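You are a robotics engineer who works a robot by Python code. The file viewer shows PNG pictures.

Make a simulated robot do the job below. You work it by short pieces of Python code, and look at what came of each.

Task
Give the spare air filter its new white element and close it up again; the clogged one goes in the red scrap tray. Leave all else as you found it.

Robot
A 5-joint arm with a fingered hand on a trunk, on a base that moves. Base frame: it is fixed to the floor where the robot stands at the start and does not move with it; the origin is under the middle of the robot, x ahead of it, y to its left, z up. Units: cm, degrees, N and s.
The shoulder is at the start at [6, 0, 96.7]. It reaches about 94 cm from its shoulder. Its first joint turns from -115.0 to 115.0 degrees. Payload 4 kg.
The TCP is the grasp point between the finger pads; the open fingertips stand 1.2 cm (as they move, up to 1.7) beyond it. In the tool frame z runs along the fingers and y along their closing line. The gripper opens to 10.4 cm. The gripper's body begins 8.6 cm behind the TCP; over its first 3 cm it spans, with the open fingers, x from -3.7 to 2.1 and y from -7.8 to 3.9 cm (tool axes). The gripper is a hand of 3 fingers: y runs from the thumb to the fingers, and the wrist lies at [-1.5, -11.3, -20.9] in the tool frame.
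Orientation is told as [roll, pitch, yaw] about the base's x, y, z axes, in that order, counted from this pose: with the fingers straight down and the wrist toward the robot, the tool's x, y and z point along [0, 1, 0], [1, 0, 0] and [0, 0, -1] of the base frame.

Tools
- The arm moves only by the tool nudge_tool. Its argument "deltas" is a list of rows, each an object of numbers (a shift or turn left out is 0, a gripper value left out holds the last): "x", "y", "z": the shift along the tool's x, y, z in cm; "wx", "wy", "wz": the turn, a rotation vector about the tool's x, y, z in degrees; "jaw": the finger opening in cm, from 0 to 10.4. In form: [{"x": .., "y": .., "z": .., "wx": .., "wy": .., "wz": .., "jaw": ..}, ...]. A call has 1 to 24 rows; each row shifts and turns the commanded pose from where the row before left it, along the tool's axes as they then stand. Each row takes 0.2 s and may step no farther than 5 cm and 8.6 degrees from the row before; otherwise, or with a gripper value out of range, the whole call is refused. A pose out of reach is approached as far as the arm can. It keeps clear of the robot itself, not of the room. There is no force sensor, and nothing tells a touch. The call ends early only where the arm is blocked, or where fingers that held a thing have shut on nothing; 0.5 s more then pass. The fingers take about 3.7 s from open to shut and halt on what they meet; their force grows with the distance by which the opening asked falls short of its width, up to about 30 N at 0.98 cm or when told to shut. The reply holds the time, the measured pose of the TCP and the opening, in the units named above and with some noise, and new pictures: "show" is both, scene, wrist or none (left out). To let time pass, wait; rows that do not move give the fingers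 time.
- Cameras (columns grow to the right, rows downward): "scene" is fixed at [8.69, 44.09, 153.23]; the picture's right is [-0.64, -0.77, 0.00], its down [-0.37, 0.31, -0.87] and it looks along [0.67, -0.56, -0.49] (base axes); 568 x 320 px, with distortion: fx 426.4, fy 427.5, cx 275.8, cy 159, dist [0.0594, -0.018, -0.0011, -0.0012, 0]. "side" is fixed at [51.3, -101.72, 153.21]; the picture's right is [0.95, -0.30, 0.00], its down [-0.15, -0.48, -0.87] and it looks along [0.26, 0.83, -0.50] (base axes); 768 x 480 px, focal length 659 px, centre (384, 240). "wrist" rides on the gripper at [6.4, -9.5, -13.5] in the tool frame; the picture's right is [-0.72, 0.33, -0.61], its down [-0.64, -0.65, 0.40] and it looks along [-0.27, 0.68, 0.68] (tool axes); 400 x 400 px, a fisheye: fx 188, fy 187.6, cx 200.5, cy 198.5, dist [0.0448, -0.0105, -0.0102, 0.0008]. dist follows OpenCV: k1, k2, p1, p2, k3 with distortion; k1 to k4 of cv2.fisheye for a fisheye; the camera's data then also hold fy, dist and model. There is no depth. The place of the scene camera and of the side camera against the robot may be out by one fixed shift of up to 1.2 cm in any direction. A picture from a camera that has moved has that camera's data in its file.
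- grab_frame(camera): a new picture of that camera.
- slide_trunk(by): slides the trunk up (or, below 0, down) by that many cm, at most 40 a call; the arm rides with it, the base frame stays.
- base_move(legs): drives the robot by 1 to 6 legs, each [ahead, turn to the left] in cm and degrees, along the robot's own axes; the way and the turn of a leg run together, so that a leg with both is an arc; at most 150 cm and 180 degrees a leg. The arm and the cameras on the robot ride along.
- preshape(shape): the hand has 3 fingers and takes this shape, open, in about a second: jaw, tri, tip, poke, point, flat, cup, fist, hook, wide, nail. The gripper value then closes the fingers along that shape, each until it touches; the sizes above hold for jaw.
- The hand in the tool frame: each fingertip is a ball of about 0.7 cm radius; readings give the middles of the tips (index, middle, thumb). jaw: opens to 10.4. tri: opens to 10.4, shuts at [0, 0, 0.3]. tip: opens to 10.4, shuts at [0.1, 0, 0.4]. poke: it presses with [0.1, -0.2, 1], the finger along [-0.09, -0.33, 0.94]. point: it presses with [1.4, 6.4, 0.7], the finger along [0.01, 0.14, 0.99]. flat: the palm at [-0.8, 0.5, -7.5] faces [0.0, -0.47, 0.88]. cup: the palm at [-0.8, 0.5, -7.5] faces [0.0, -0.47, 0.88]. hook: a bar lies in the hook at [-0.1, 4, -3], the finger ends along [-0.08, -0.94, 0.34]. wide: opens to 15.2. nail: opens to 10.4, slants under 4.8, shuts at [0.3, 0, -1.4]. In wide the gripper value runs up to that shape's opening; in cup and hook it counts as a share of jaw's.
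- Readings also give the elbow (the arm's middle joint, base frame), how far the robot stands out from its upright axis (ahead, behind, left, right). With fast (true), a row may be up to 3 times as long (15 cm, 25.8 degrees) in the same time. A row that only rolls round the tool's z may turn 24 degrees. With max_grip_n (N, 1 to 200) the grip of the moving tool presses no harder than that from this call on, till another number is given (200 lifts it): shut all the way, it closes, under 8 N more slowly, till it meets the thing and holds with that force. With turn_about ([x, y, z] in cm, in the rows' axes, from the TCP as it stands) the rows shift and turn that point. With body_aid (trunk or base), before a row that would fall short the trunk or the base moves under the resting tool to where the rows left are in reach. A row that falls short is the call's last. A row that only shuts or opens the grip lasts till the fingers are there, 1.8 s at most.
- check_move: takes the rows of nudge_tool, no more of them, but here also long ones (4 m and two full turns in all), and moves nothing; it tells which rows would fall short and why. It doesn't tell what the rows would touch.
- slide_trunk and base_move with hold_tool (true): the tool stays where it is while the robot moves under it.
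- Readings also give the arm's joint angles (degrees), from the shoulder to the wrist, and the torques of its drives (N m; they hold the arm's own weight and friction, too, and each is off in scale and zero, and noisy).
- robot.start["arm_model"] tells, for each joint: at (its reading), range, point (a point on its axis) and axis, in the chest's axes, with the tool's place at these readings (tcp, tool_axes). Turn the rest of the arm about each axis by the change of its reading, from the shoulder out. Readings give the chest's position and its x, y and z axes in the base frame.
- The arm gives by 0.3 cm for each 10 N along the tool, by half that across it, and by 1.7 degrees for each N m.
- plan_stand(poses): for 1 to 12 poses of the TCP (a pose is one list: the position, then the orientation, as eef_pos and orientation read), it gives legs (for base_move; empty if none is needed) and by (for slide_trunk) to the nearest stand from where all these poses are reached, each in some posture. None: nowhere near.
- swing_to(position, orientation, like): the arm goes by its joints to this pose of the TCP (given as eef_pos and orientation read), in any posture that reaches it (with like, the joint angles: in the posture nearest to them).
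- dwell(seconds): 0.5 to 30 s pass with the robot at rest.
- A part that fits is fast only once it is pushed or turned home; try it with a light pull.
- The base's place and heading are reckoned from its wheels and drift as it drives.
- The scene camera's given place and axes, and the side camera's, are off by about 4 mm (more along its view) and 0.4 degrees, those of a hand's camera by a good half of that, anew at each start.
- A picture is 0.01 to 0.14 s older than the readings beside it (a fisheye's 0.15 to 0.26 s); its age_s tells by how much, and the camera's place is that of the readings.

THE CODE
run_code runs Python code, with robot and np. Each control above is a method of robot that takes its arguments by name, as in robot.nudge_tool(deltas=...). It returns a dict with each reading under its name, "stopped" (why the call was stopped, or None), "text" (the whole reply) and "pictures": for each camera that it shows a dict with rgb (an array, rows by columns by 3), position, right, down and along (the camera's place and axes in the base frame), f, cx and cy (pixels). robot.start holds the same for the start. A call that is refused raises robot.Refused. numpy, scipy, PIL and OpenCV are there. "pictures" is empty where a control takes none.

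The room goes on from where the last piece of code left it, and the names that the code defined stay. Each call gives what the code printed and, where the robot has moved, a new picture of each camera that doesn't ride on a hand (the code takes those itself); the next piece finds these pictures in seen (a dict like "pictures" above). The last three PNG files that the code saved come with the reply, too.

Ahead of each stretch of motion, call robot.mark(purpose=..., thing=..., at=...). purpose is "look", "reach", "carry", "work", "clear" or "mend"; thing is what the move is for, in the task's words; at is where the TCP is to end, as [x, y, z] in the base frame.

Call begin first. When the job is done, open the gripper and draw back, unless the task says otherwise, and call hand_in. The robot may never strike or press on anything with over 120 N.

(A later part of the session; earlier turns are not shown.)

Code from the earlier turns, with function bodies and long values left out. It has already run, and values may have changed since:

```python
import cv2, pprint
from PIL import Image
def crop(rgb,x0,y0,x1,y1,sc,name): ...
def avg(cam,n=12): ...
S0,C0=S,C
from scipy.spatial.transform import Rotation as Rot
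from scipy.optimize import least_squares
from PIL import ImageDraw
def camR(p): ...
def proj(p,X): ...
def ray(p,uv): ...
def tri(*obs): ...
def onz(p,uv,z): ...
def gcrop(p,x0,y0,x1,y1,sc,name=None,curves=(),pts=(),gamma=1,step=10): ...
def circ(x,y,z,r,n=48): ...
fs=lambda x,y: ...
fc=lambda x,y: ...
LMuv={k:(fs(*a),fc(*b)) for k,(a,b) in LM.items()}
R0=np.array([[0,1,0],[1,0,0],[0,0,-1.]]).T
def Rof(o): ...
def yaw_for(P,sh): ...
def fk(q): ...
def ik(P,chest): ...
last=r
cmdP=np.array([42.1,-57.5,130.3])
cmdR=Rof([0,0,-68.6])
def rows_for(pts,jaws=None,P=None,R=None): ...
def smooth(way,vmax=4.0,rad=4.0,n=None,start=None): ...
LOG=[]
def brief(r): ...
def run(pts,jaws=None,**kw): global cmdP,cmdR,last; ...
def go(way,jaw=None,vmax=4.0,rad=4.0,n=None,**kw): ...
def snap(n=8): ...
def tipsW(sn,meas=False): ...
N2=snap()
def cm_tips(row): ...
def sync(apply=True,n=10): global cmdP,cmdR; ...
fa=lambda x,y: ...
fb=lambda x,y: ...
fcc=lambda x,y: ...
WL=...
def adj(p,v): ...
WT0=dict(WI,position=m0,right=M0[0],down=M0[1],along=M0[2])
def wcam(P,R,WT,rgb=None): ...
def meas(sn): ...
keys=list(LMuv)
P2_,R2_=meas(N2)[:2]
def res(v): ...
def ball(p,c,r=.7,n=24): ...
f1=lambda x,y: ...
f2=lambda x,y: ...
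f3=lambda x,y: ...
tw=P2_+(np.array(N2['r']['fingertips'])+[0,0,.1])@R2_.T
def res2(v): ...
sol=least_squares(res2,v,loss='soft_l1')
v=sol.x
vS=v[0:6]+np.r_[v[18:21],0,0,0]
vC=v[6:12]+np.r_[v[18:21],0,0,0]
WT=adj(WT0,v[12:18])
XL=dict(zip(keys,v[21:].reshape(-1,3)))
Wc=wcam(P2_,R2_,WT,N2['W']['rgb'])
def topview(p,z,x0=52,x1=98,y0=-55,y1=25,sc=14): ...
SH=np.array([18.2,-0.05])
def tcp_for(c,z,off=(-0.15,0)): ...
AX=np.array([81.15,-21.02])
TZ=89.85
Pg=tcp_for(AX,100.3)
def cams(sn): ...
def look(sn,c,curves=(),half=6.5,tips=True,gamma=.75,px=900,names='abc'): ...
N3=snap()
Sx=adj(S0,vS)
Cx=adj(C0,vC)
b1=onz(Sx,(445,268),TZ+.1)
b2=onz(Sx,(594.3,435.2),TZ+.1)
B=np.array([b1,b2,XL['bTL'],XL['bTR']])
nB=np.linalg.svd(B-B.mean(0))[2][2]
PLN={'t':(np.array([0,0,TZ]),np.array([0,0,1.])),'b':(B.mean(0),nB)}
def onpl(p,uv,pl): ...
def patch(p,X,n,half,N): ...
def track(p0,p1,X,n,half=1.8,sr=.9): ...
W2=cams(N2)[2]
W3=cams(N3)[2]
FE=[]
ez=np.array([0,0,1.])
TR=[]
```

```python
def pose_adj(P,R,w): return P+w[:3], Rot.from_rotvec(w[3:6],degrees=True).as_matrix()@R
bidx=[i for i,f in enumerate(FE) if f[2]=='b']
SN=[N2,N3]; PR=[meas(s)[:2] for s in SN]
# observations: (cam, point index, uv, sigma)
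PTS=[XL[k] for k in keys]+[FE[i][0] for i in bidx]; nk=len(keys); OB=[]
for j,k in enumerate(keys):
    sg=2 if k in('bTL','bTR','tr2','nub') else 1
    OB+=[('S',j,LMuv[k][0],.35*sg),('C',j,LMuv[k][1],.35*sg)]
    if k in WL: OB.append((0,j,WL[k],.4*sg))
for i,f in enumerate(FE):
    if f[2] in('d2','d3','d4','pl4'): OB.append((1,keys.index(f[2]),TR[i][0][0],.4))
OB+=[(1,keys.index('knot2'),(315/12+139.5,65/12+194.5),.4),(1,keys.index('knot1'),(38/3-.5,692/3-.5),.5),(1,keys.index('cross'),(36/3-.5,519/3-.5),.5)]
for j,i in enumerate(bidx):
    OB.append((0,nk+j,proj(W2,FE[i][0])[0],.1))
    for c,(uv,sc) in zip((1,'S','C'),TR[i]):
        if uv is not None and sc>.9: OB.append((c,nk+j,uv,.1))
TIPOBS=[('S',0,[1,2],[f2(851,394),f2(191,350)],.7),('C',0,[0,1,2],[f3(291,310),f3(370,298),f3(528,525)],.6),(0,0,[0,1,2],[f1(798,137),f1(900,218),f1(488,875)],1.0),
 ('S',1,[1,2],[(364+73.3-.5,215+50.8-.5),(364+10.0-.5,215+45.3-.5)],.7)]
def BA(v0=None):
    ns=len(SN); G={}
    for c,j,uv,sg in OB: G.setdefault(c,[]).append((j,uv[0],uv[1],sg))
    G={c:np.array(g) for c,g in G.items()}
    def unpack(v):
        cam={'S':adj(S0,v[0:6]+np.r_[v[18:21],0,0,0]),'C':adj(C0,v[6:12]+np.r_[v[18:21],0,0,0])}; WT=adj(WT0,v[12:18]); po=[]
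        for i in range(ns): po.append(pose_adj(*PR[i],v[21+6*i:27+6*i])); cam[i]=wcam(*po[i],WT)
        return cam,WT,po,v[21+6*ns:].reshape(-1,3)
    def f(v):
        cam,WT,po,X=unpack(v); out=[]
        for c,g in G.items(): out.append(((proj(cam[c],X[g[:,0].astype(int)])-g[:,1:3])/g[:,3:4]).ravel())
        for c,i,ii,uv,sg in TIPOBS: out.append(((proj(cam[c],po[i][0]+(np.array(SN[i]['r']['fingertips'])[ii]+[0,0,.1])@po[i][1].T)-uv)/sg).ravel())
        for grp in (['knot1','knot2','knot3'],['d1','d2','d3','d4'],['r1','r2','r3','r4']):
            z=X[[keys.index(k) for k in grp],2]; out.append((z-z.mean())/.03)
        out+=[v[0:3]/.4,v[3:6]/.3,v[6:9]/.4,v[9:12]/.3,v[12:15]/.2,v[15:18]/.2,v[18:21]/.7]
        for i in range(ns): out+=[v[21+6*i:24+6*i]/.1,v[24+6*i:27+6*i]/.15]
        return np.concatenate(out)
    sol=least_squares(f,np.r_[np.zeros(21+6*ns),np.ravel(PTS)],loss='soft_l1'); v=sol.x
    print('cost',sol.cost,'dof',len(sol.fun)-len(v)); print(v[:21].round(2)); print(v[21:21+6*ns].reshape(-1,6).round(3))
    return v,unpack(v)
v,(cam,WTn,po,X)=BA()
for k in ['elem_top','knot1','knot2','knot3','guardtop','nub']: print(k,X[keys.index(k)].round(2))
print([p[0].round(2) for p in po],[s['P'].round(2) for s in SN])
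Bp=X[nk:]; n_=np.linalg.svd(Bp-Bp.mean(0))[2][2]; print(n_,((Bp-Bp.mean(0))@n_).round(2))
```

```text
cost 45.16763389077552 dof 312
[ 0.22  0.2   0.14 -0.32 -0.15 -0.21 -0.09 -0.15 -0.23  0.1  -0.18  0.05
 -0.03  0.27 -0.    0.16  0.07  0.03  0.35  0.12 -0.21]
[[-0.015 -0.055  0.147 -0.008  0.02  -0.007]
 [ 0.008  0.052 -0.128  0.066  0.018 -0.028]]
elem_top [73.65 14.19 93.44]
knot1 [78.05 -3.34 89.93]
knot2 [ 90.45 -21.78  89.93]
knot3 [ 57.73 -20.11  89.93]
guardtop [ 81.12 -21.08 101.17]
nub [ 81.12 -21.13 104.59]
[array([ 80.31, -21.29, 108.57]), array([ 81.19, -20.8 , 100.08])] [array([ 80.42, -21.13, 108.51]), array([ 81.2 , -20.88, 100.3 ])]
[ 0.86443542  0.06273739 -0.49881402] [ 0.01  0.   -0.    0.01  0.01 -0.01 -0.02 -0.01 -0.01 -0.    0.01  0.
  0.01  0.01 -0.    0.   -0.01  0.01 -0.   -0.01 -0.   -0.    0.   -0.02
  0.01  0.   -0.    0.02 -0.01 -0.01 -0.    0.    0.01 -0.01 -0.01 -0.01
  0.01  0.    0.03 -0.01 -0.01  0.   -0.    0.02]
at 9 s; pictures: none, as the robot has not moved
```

```python
vS=v[0:6]+np.r_[v[18:21],0,0,0]; vC=v[6:12]+np.r_[v[18:21],0,0,0]; WT=WTn; XL=dict(zip(keys,X[:nk])); BP=X[nk:].copy(); nB=n_
REF=dict(cam[0],rgb=N2['W']['rgb']); REF3=dict(cam[1],rgb=N3['W']['rgb'])
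def tm(im0,im1,uv,guess,h=9,s=3,k=8):
    g0=im0.astype(np.float32).mean(2); g1=im1.astype(np.float32).mean(2)
    def up(g,c,h):
        t=np.arange(-h*k,h*k+1,dtype=np.float32)/k; A,B=np.meshgrid(t,t); return cv2.remap(g,A+np.float32(c[0]),B+np.float32(c[1]),cv2.INTER_CUBIC)
    c=cv2.matchTemplate(up(g1,guess,h+s),up(g0,uv,h),cv2.TM_CCOEFF_NORMED); j,i=np.unravel_index(c.argmax(),c.shape); return np.array([i/k-s,j/k-s]),c.max()
Sx=adj(S0,vS)
for uv,h in (((368.1,203.1),3),((443.5,195.5),4),((395,140),8),((365,140),8),((420,168),5)):
    Xh=onpl(Sx,uv,(N2['P']+N2['R']@[-1.5,0,0],N2['R'][:,0])); t=N2['R'].T@(Xh-N2['P']); g=proj(Sx,N3['P']+N3['R']@t)[0]
    print(uv,tm(N2['S']['rgb'],N3['S']['rgb'],uv,g,h))
print([ (s['W']['age_s'],s['S']['age_s'],s['W']['sd'],s['S']['sd']) for s in (N2,N3)])
Wn=avg('wrist',8); print(Wn['position'],N3['W']['position'],Wn['age_s'],tm(N3['W']['rgb'],Wn['rgb'],(200,60),(200,60),20),tm(N3['W']['rgb'],Wn['rgb'],(160,250),(160,250),15))
```

```text
(368.1, 203.1) (array([ 0.25 , -1.625]), np.float32(0.8562863))
(443.5, 195.5) (array([ 0.625, -0.625]), np.float32(0.73673815))
(395, 140) (array([ 0.5 , -0.75]), np.float32(0.5181748))
(365, 140) (array([1.375, 0.75 ]), np.float32(0.96494704))
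(420, 168) (array([ 2.   , -0.875]), np.float32(0.8723806))
[(0.238, 0.11, np.float32(2.3857975), np.float32(0.7036625)), (0.221, 0.093, np.float32(5.1464424), np.float32(0.70375437))]
[ 74.49 -11.69 113.64] [ 74.49 -11.69 113.64] 0.221 (array([0., 0.]), np.float32(0.9999835)) (array([0., 0.]), np.float32(0.99981785))
at 9 s; pictures: none, as the robot has not moved
```

```python
def grip(j,n=None,extra=0):
    global last
    kw={} if n is None else dict(max_grip_n=n)
    r=robot.nudge_tool(deltas=[dict(jaw=j)]*(1+extra),**kw); last=r; LOG.append((cmdP.copy(),{k:v for k,v in r.items() if k!='pictures'})); brief(r)
    if r['stopped']: print(r['text'])
    return r
TP=[(XL[k],2.4) for k in('d1','d2','d3','d4')]
def vpose(sn,verbose=True):
    P,R=meas(sn)[:2]; P0,R0_=P,R
    for it in range(2):
        Wc=wcam(P,R,WT,sn['W']['rgb']); A=[];U=[];Sg=[]
        for Xp,n,h,sg in [(b,nB,1.8,.1) for b in BP]+[(x,ez,h,.25) for x,h in TP]:
            if np.linalg.norm(proj(Wc,Xp)[0]-200)>190: continue
            uv,c=track(REF,Wc,Xp,n,h)
            if uv is not None and c>.95: A.append(Xp);U.append(uv);Sg.append(sg)
        A=np.array(A);U=np.array(U);Sg=np.array(Sg)[:,None]
        s=least_squares(lambda w:np.r_[((proj(wcam(*pose_adj(P0,R0_,w),WT),A)-U)/Sg).ravel(),w[:3]/.3,w[3:]/.4],np.zeros(6),loss='soft_l1'); P,R=pose_adj(P0,R0_,s.x)
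    sn['vP'],sn['vR']=P,R
    if verbose: print('vpose',P.round(3),'minus cmd',(P-sn['P']).round(3),Rot.from_matrix(R@R0.T).as_euler('xyz',degrees=True).round(2),'n',len(A),'rms',np.sqrt(np.mean(s.fun**2)).round(2),'| readings-cmd',[(a-sn['P']).round(2) for a in meas(sn)[2:]])
    return P,R
def cams(sn):
    if 'vP' not in sn: vpose(sn)
    return adj(sn['S'],vS),adj(sn['C'],vC),wcam(sn['vP'],sn['vR'],WT,sn['W']['rgb'])
def look(sn,c,curves=(),half=6.5,tips=True,gamma=.75,px=900,names='abc'):
    cs=cams(sn); tw=sn['vP']+np.array(sn['r']['fingertips'])@sn['vR'].T
    for p,n in zip(cs,names):
        if n=='-': continue
        u,v_=proj(p,c)[0]; h=int(half*p['f']/np.linalg.norm(np.array(c)-p['position'])); H,W=p['rgb'].shape[:2]
        x0=int(np.clip(u-h,0,W-2*h)); y0=int(np.clip(v_-h,0,H-2*h)); sc=max(1,px//(2*h))
        gcrop(p,x0,y0,x0+2*h,y0+2*h,sc,n+'.png',curves=list(curves)+([ball(p,t) for t in tw] if tips else []),gamma=gamma); print('crop',n,x0,y0,sc)
vpose(N2); vpose(N3)
r=grip(0,12)
N4=snap(); vpose(N4); sync(False,4)
AX=np.array([81.12,-21.1]); TZ=89.93
look(N4,[*AX,100.5],[circ(*AX,101.17,2.8)],names='a-c')
```

```text
vpose [ 80.308 -21.285 108.571] minus cmd [-0.108 -0.151  0.063] [ -0.03   0.05 -20.16] n 46 rms 0.38 | readings-cmd [array([-0.09, -0.13, -0.14]), array([-0.18, -0.17, -0.11])]
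vpose [ 81.199 -20.8   100.063] minus cmd [-0.001  0.079 -0.237] [  0.07   0.05 -19.62] n 36 rms 0.66 | readings-cmd [array([ 0.05,  0.03, -0.14]), array([-0.09,  0.06, -0.14])]
t 10.9 stop None pos [81.08, -20.78, 100.16] cmd [ 81.2  -20.88 100.3 ] ori [0.0, 0.1, -19.6] open 5.06 
  tips [[0.6, 3.34, 0.28], [-1.1, 3.44, 0.39], [0.01, -3.19, 0.34]] 
  q [19.6, 32.6, 0.0, 83.2, 0.0, 27.3, 0.1] tq [0.61, -15.27, -0.08, -8.45, -0.14, -0.64, -0.07] chest [12.26, -0.08, 106.69]
vpose [ 81.123 -20.823  99.991] minus cmd [-0.077  0.056 -0.309] [  0.06   0.   -19.64] n 36 rms 0.76 | readings-cmd [array([ 0.02,  0.08, -0.14]), array([-0.12,  0.1 , -0.14])]
sync [ 81.181 -20.855 100.321] was [ 81.2   -20.879 100.3  ] [ 1.2000e-02  5.9000e-02 -1.9513e+01] was yaw -19.59 rms 0.077 24
crop a 363 215 10
crop c 128 165 6
at 11 s; pictures: scene, side, a.png, c.png
```

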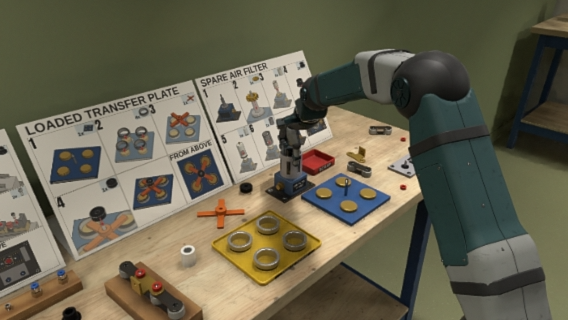

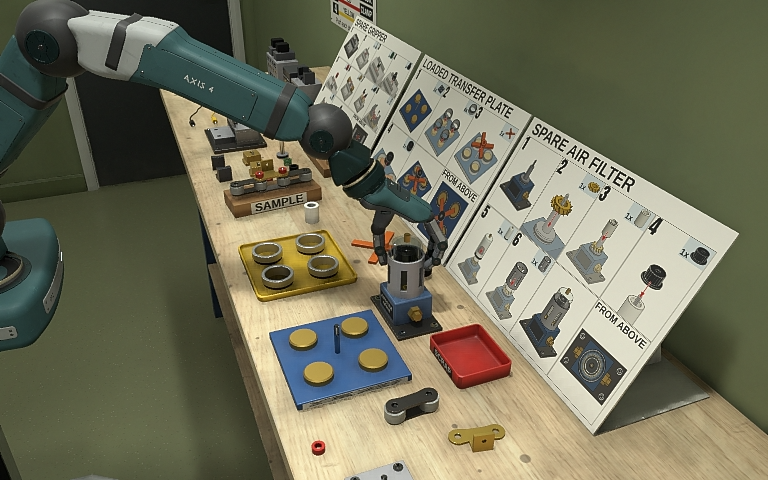

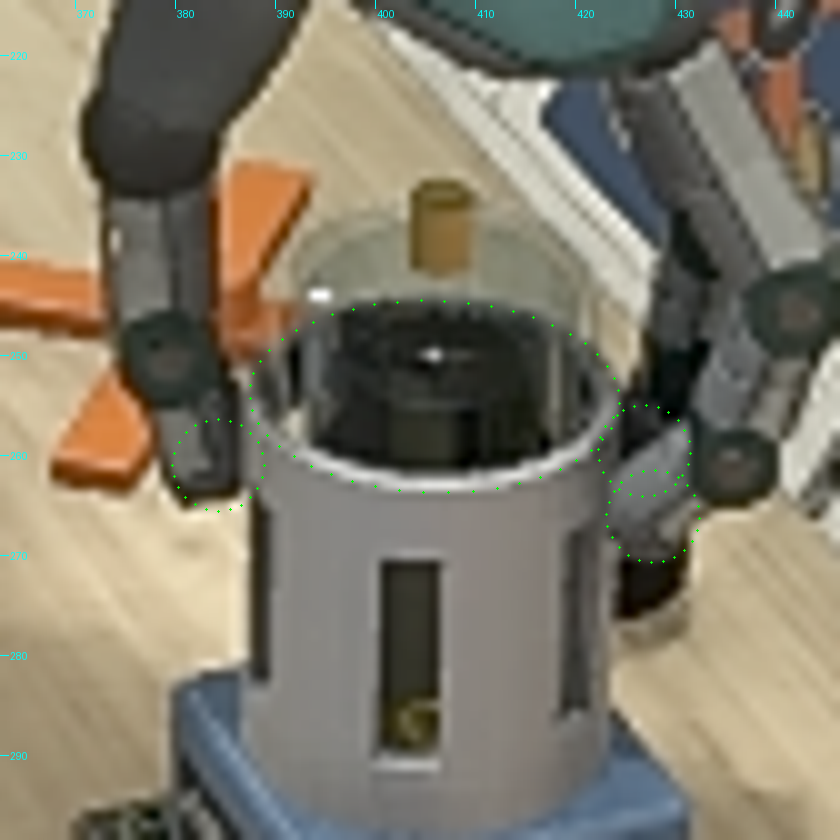

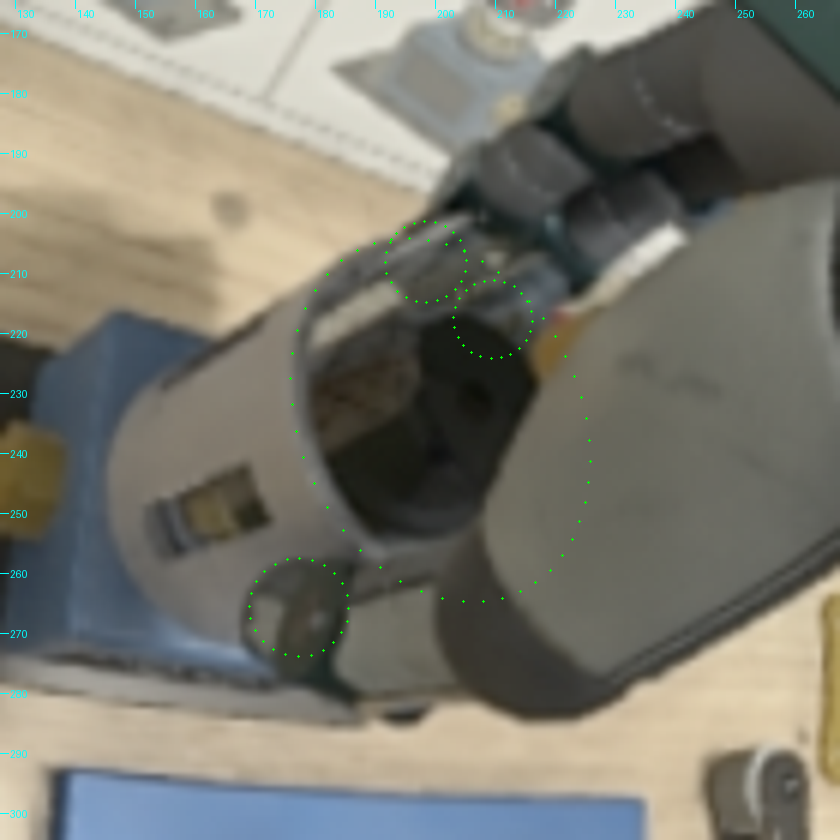

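```python
GS=np.array([62.8,-15.8])
Pg0=cmdP.copy()
robot.mark(purpose='carry',thing='grey guard, off the filter to a free spot on the bench',at=tcp_for(GS,95.4).tolist())
r=go([Pg0+[0,0,3]],n=7)
N5=snap(); vpose(N5)
d=N5['vP']-N4['vP']
look(N5,[*AX,100.5],[circ(*(AX+d[:2]),101.17+d[2],2.8),circ(*(AX+d[:2]),94.9+d[2],2.8)],names='a-c',half=8,tips=False)
```

```text
t 12.6 stop None pos [81.23, -20.82, 103.27] cmd [ 81.2  -20.88 103.3 ] ori [0.0, 0.1, -19.7] open 4.99 
  tips [[0.6, 3.34, 0.28], [-1.08, 3.19, 0.4], [0.01, -3.19, 0.34]] 
  q [19.6, 31.1, 0.0, 80.5, 0.0, 31.5, 0.1] tq [0.42, -15.95, -0.05, -9.01, -0.12, -0.72, -0.05] chest [12.26, -0.08, 106.69]
vpose [ 81.148 -20.891 102.776] minus cmd [-0.052 -0.013 -0.524] [  0.02   0.03 -19.67] n 41 rms 0.52 | readings-cmd [array([ 0.11,  0.1 , -0.11]), array([ 0.03,  0.06, -0.03])]
crop a 353 205 8
crop c 104 165 5
at 13 s; pictures: scene, side, a.png, c.png
```

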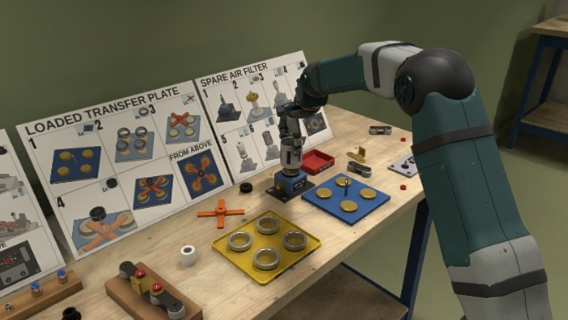

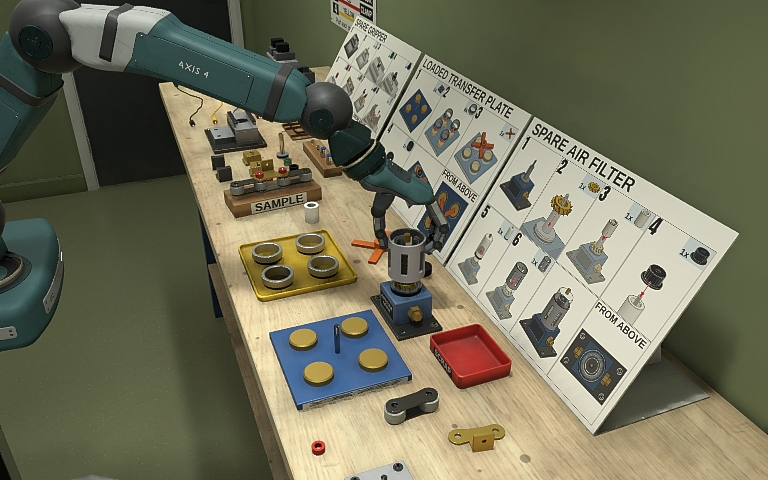

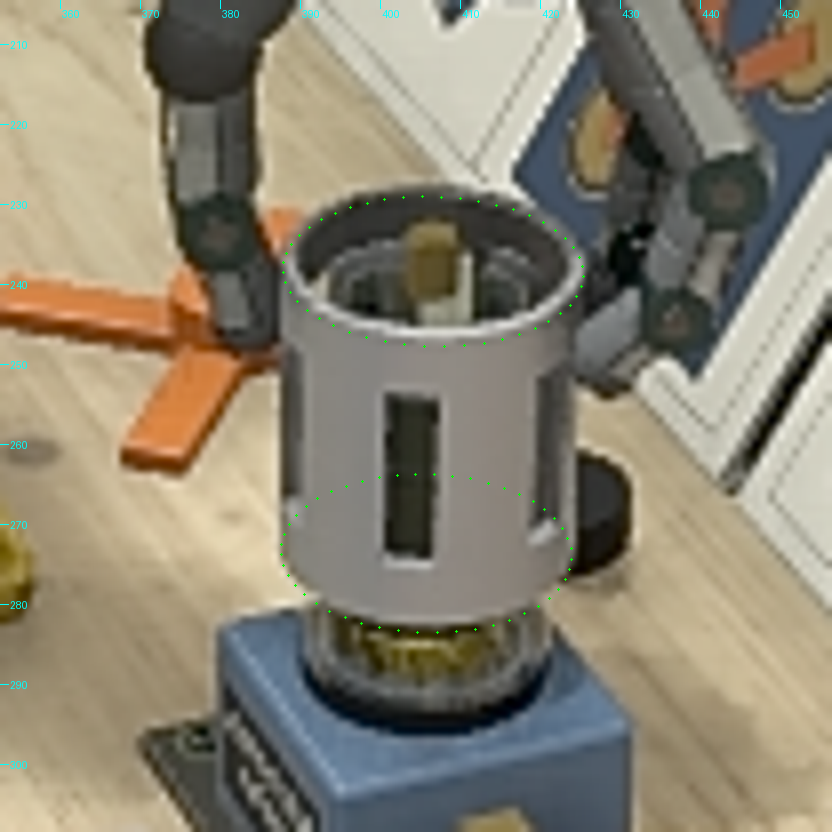

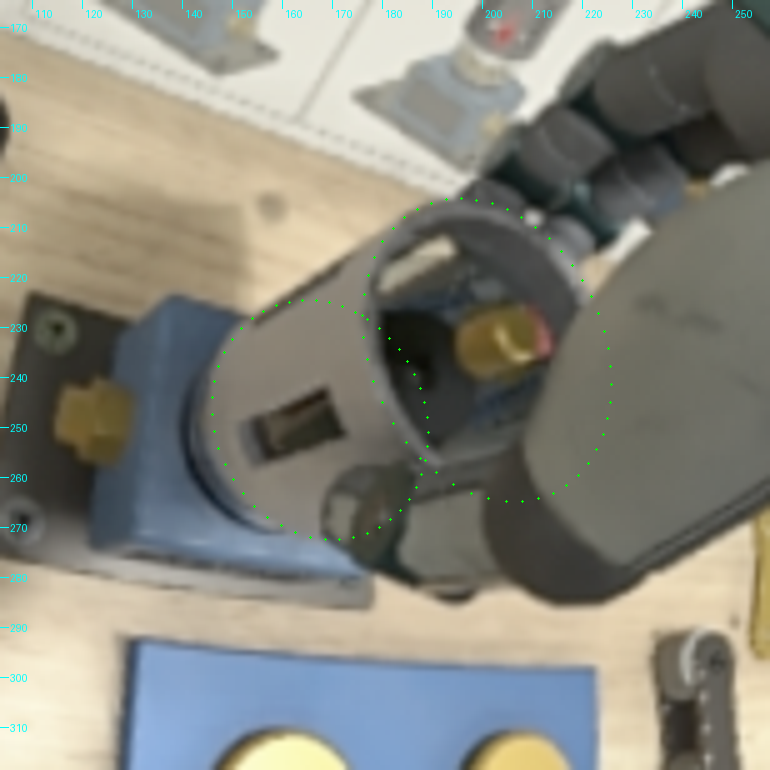

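```python
Sx=adj(S0,vS)
for z in (94.7,94.8,94.9,95.0,101.1,101.2): print(z,proj(Sx,circ(*AX,z,2.8,200))[:,1].max().round(2))
Pgs=tcp_for(GS,95.3)
up=cmdP.copy(); up[2]=114.5
r=go([up,[Pgs[0]+4,Pgs[1]-1,112],Pgs+[0,0,7],Pgs+[0,0,.7]],vmax=2.6,rad=[3,7,4])
N6=snap(); vpose(N6)
look(N6,[*GS,94],[circ(*GS,96.87,2.8),circ(*GS,90.6,2.8)],half=7,tips=False)
```

```text
94.7 299.66
94.8 299.12
94.9 298.58
95.0 298.05
101.1 264.21
101.2 263.63
t 16.6 stop None pos [62.73, -15.75, 95.99] cmd [ 62.85 -15.66  96.  ] ori [-0.2, -0.2, -20.9] open 4.97 
  tips [[0.6, 3.34, 0.28], [-1.08, 3.19, 0.4], [0.01, -3.19, 0.34]] 
  q [21.3, 8.1, 0.0, 127.6, 0.0, 7.1, -0.3] tq [0.16, -8.96, -0.41, -7.13, -0.05, -0.83, 0.0] chest [12.26, -0.08, 106.69]
vpose [ 62.681 -15.727  95.943] minus cmd [-0.173 -0.067 -0.057] [ -0.18  -0.08 -20.93] n 30 rms 0.63 | readings-cmd [array([ 0.02,  0.03, -0.1 ]), array([-0.12, -0.09, -0.01])]
crop a 239 250 10
crop b 297 185 15
crop c 114 171 6
at 17 s; pictures: scene, side, a.png, b.png, c.png
```

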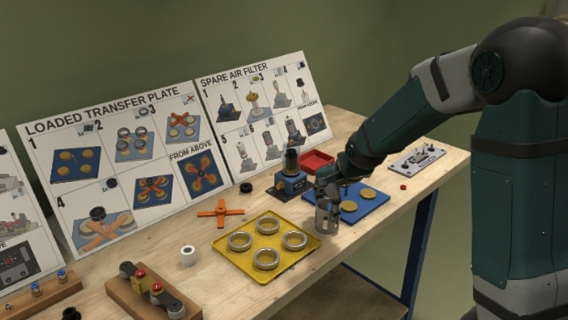

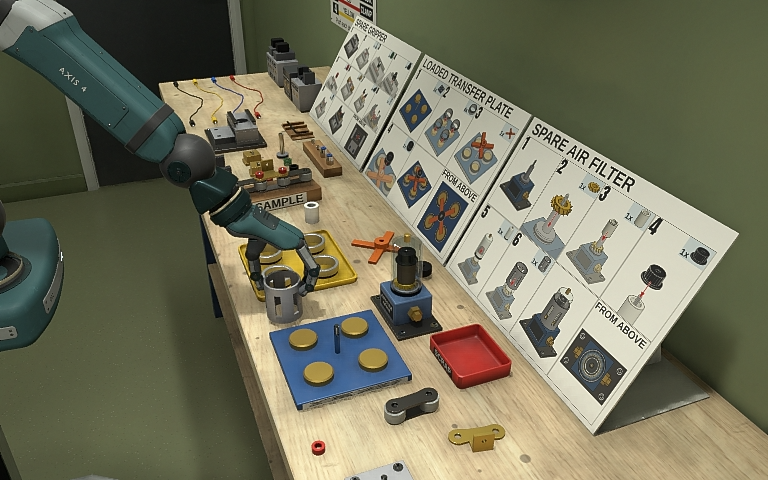

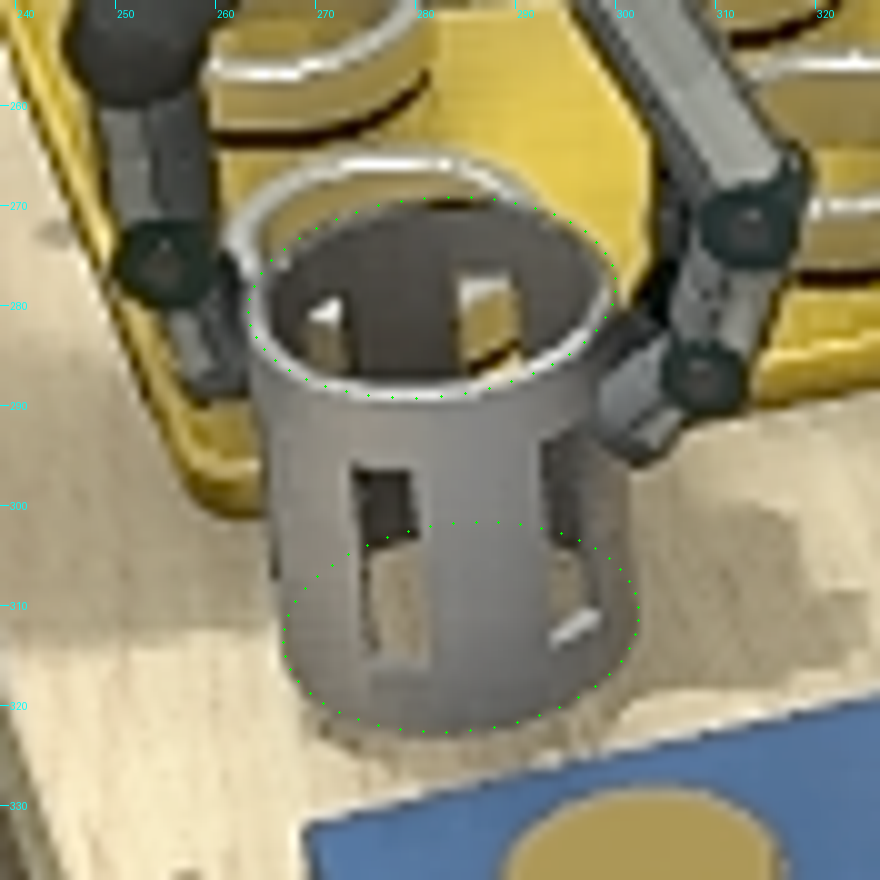

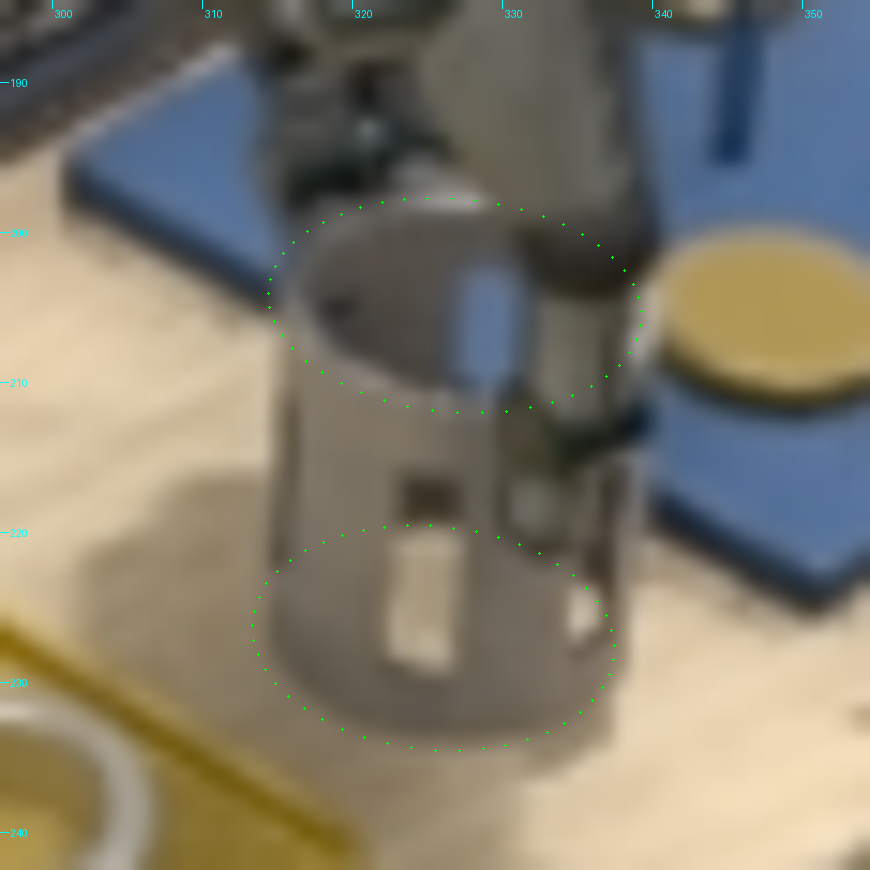

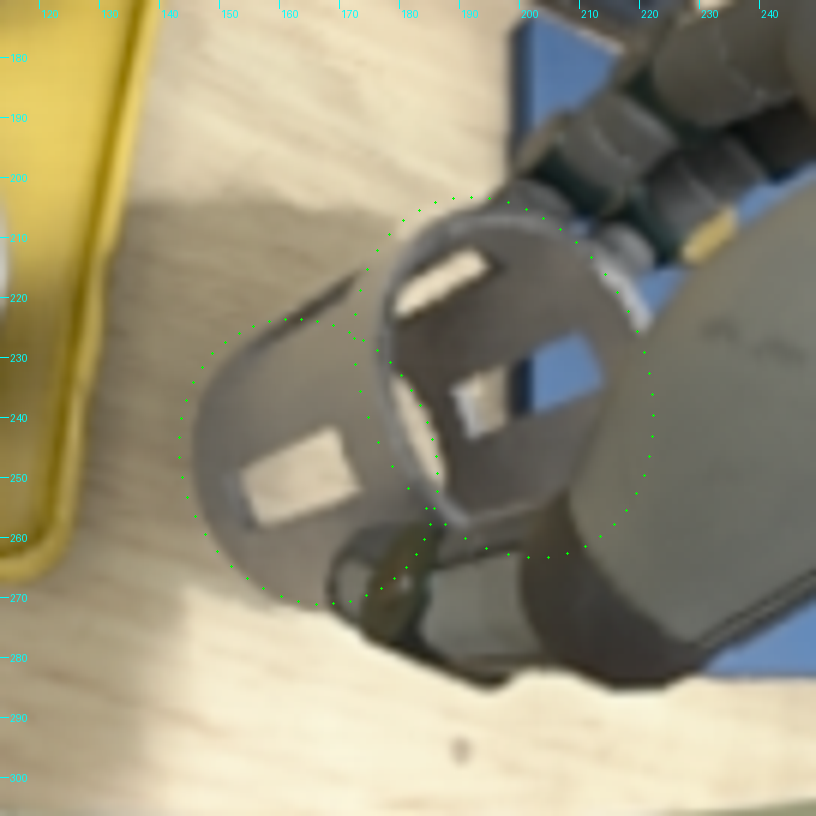

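```python
r=go([Pgs+[0,0,-.08]],n=3)
robot.mark(purpose='clear',thing='grey guard',at=(Pgs+[0,0,5]).tolist())
r=grip(7.2)
N7=snap(); vpose(N7)
cs=cams(N7)
gcrop(cs[0],375,225,440,310,12,'a.png',curves=[circ(*AX,103.2,2.25),circ(*AX,94.93,2.35),circ(*AX,101.75,1.35,24),circ(*AX,100.0,1.75,24)],gamma=.6,step=5)
u=proj(cs[2],[*AX,100])[0].astype(int)
gcrop(cs[2],u[0]-45,u[1]-45,u[0]+45,u[1]+45,11,'b.png',gamma=.6)
look(N7,[*GS,94],[circ(*GS,96.2,2.8),circ(*GS,TZ,2.8)],half=7,tips=False,names='--c')
```

```text
t 17.6 stop None pos [62.93, -15.58, 95.23] cmd [ 62.85 -15.66  95.22] ori [0.0, -0.1, -20.9] open 4.97 
  tips [[0.6, 3.34, 0.28], [-1.08, 3.19, 0.4], [0.01, -3.19, 0.34]] 
  q [21.1, 9.0, 0.0, 127.9, 0.0, 6.0, -0.2] tq [1.22, -8.61, -0.01, -7.0, -0.13, -0.87, -0.09] chest [12.26, -0.07, 106.69]
t 18.6 stop None pos [62.91, -15.6, 95.26] cmd [ 62.85 -15.66  95.22] ori [0.0, -0.2, -20.9] open 7.33 
  tips [[0.66, 4.34, 0.34], [-1.18, 4.39, 0.45], [-0.01, -4.44, 0.3]] 
  q [21.1, 9.0, 0.0, 127.9, 0.0, 6.0, -0.2] tq [0.82, -8.43, -0.05, -6.93, -0.11, -0.69, -0.04] chest [12.25, -0.07, 106.69]
vpose [ 62.815 -15.649  95.074] minus cmd [-0.039  0.011 -0.146] [ -0.13  -0.12 -20.87] n 29 rms 0.61 | readings-cmd [array([-0.03,  0.02,  0.03]), array([0.06, 0.06, 0.04])]
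crop c 116 168 6
at 19 s; pictures: scene, side, a.png, b.png, c.png
```

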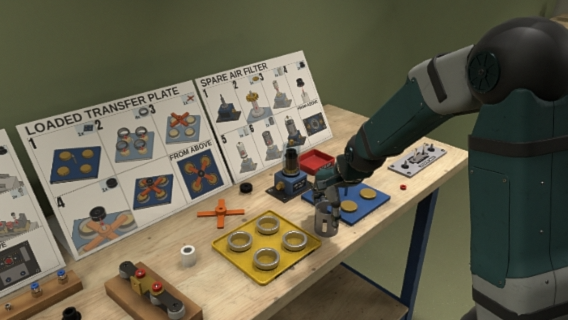

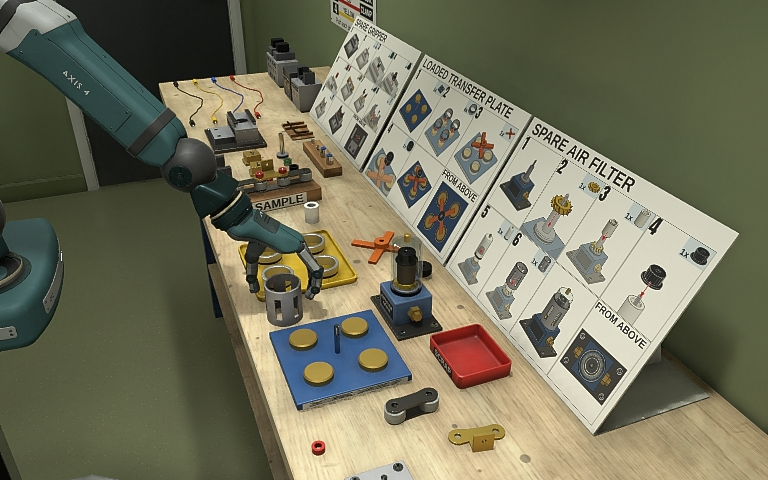

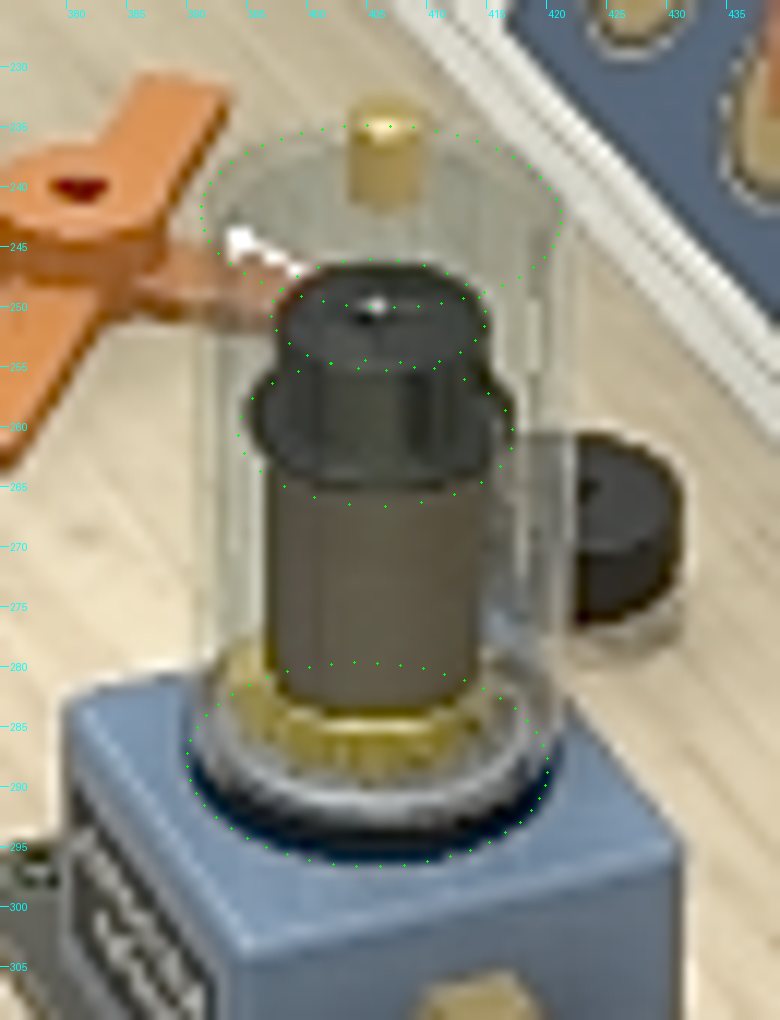

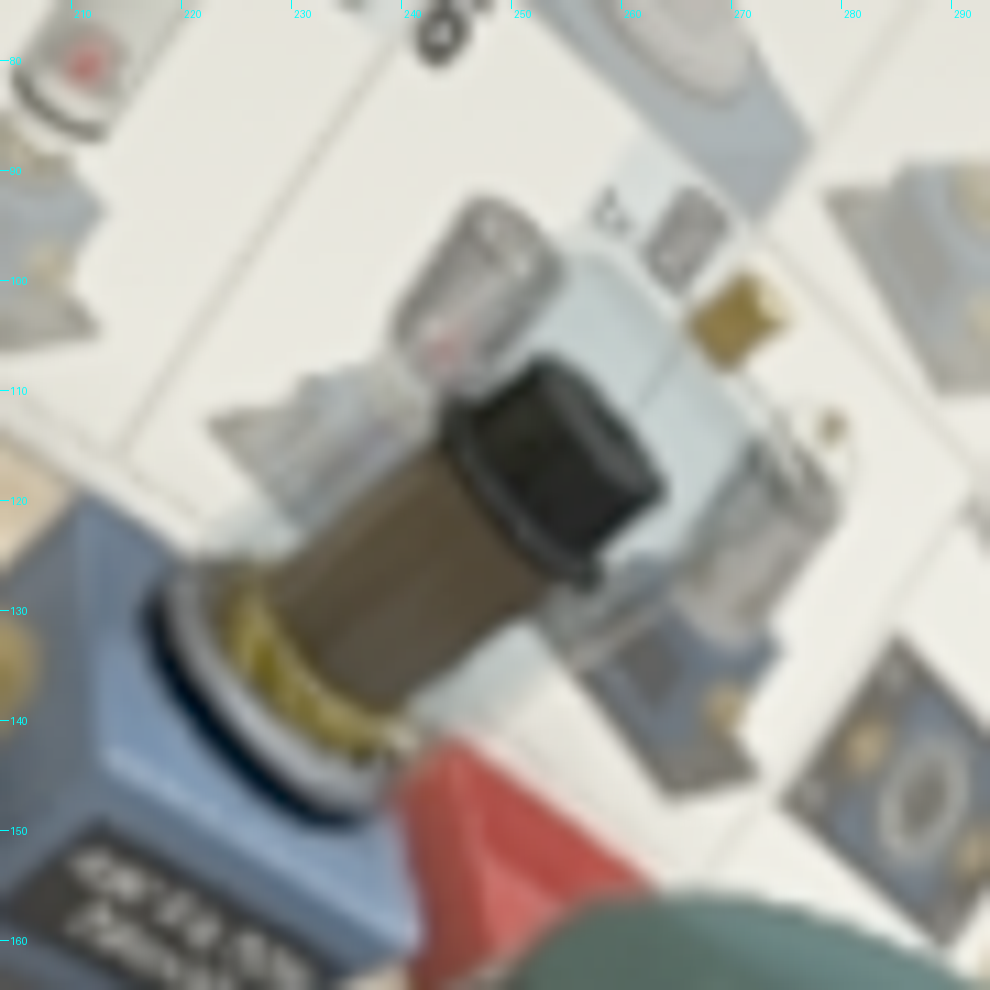

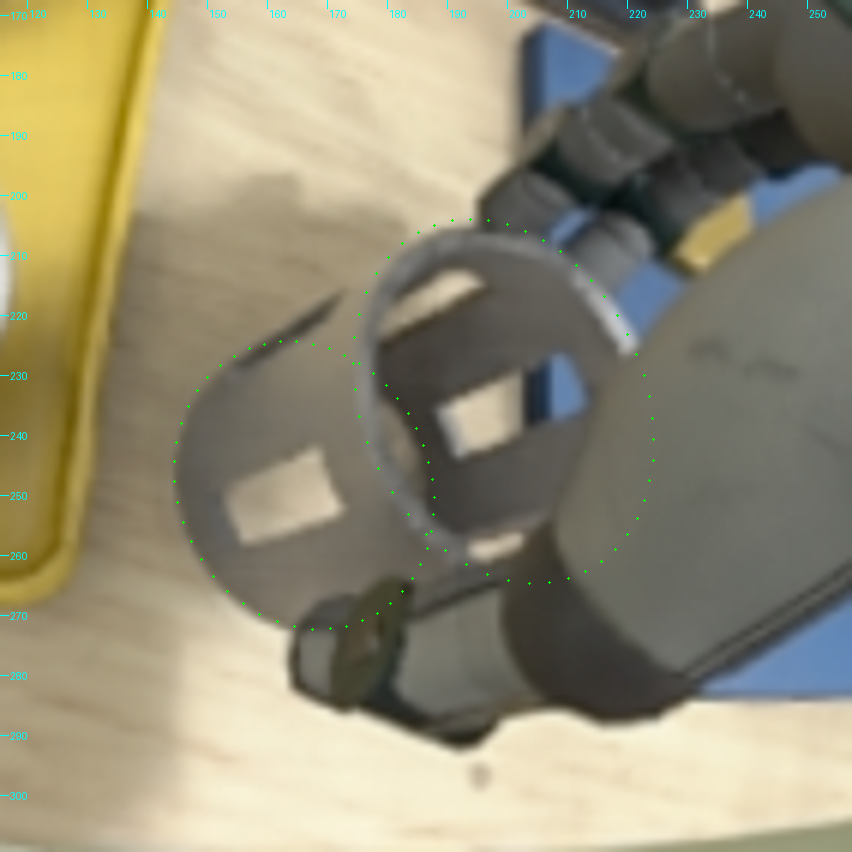

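```python
Pgs_rel=cmdP.copy()
OFF=np.array([-.07,.03,-.3])
Pb=tcp_for(AX,101.7,(-.12,.05))-OFF
robot.mark(purpose='reach',thing='clear bowl of the spare air filter',at=Pb.tolist())
pts=smooth([cmdP+[0,0,7],[73,-18.7,110],Pb+[0,0,8],Pb],vmax=2.8,rad=[3.5,5,3]); print(pts.round(1))
r=run(pts,[7.2]*len(pts))
N8=snap(); vpose(N8)
look(N8,[*AX,100.5],[circ(*AX,103.2,2.3),circ(*AX,94.93,2.35),circ(*AX,101.75,1.35,24)],names='a-c',half=7)
```

```text
[[ 62.9 -15.7  96.1]
 [ 62.9 -15.7  97.9]
 [ 63.1 -15.7 100.5]
 [ 64.2 -16.1 102.9]
 [ 66.1 -16.6 104.7]
 [ 68.1 -17.2 106.3]
 [ 70.2 -17.9 107.8]
 [ 72.5 -18.5 109. ]
 [ 75.  -19.2 109.8]
 [ 77.5 -20.  110. ]
 [ 80.  -20.7 109.6]
 [ 81.2 -21.  107.3]
 [ 81.2 -21.  104.7]
 [ 81.2 -21.  102.9]
 [ 81.2 -21.  102. ]]
t 22.0 stop None pos [81.27, -20.94, 102.08] cmd [ 81.18 -21.   102.  ] ori [0.0, -0.1, -19.8] open 7.32 
  tips [[0.66, 4.34, 0.34], [-1.17, 4.28, 0.44], [0.01, -4.39, 0.23]] 
  q [19.6, 31.7, 0.0, 81.7, 0.0, 29.6, 0.1] tq [0.6, -15.56, -0.28, -8.04, -0.11, -0.76, -0.04] chest [12.26, -0.08, 106.69]
vpose [ 81.177 -20.846 102.091] minus cmd [-0.006  0.154  0.091] [  0.05  -0.09 -19.67] n 41 rms 0.5 | readings-cmd [array([0.04, 0.26, 0.07]), array([0.09, 0.06, 0.08])]
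crop a 360 212 10
crop c 116 172 6
at 22 s; pictures: scene, side, a.png, c.png
```

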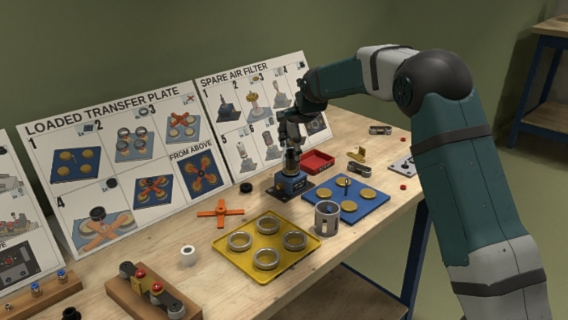

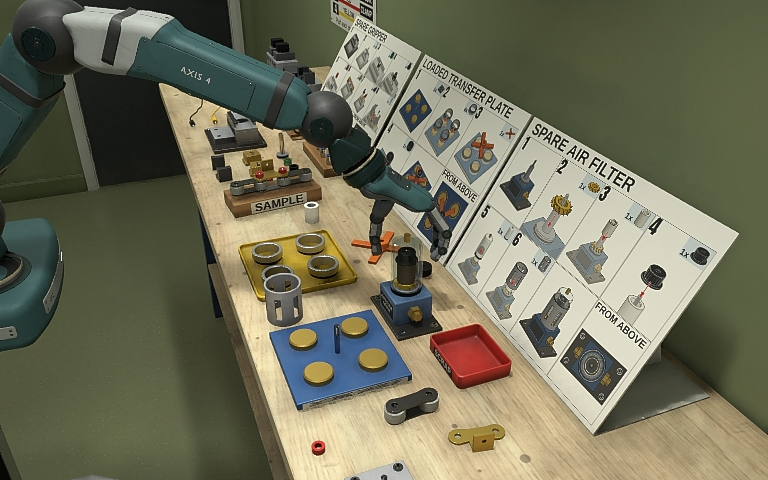

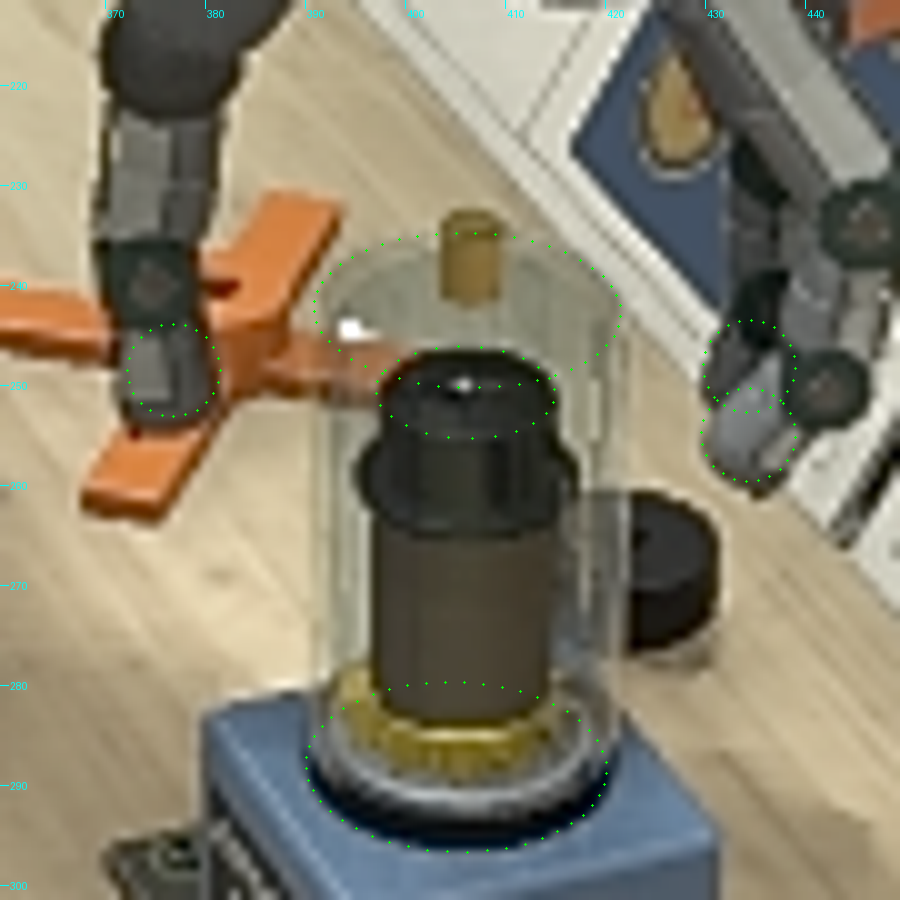

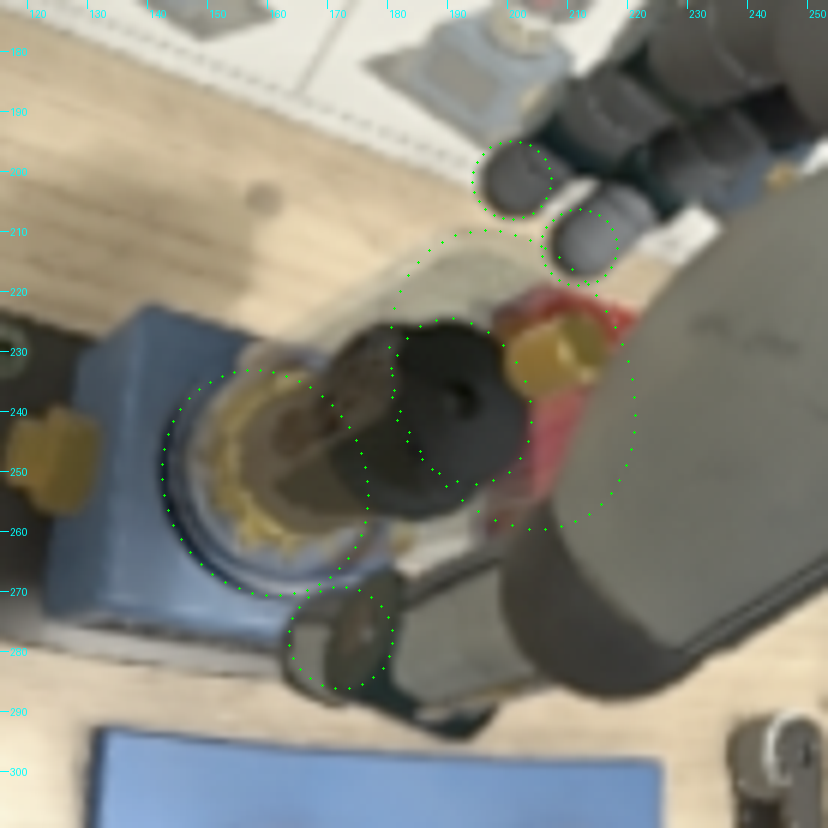

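```python
sync(True,8)
def close_at(d,n,pre=None):
    global cmdP,cmdR,last
    rows,P,R=rows_for([cmdP+np.array(d,float)],[0 if pre is None else pre]); rows.append(dict(jaw=0))
    r=robot.nudge_tool(deltas=rows,max_grip_n=n); cmdP,cmdR=P,R; last=r; brief(r)
    if r['stopped']: print(r['text'])
    return r
r=close_at([-.04,-.11,0],12,pre=5.6)
N9=snap(); vpose(N9)
look(N9,[*AX,100.5],[circ(*AX,103.2,2.3),circ(*AX,94.93,2.35),circ(*AX,101.75,1.35,24)],names='a-c',half=7)
```

```text
sync [ 81.176 -21.012 101.991] was [ 81.183 -21.    102.   ] [  0.046  -0.097 -19.673] was yaw -19.694 rms 0.076 48
t 24.3 stop None pos [81.23, -20.96, 101.91] cmd [ 81.14 -21.12 101.99] ori [0.0, -0.1, -19.8] open 4.25 
  tips [[0.62, 3.08, 0.41], [-1.1, 2.98, 0.5], [0.03, -2.8, 0.3]] 
  q [19.7, 31.6, 0.0, 81.9, 0.0, 29.4, 0.0] tq [0.62, -15.43, -0.1, -8.49, -0.08, -0.72, -0.03] chest [12.26, -0.08, 106.69]
vpose [ 81.117 -20.916 101.69 ] minus cmd [-0.018  0.206 -0.301] [ 1.000e-02 -7.000e-02 -1.969e+01] n 41 rms 0.54 | readings-cmd [array([-0.01,  0.21, -0.15]), array([ 0.09,  0.16, -0.08])]
crop a 360 212 10
crop c 116 168 6
at 24 s; pictures: scene, side, a.png, c.png
```

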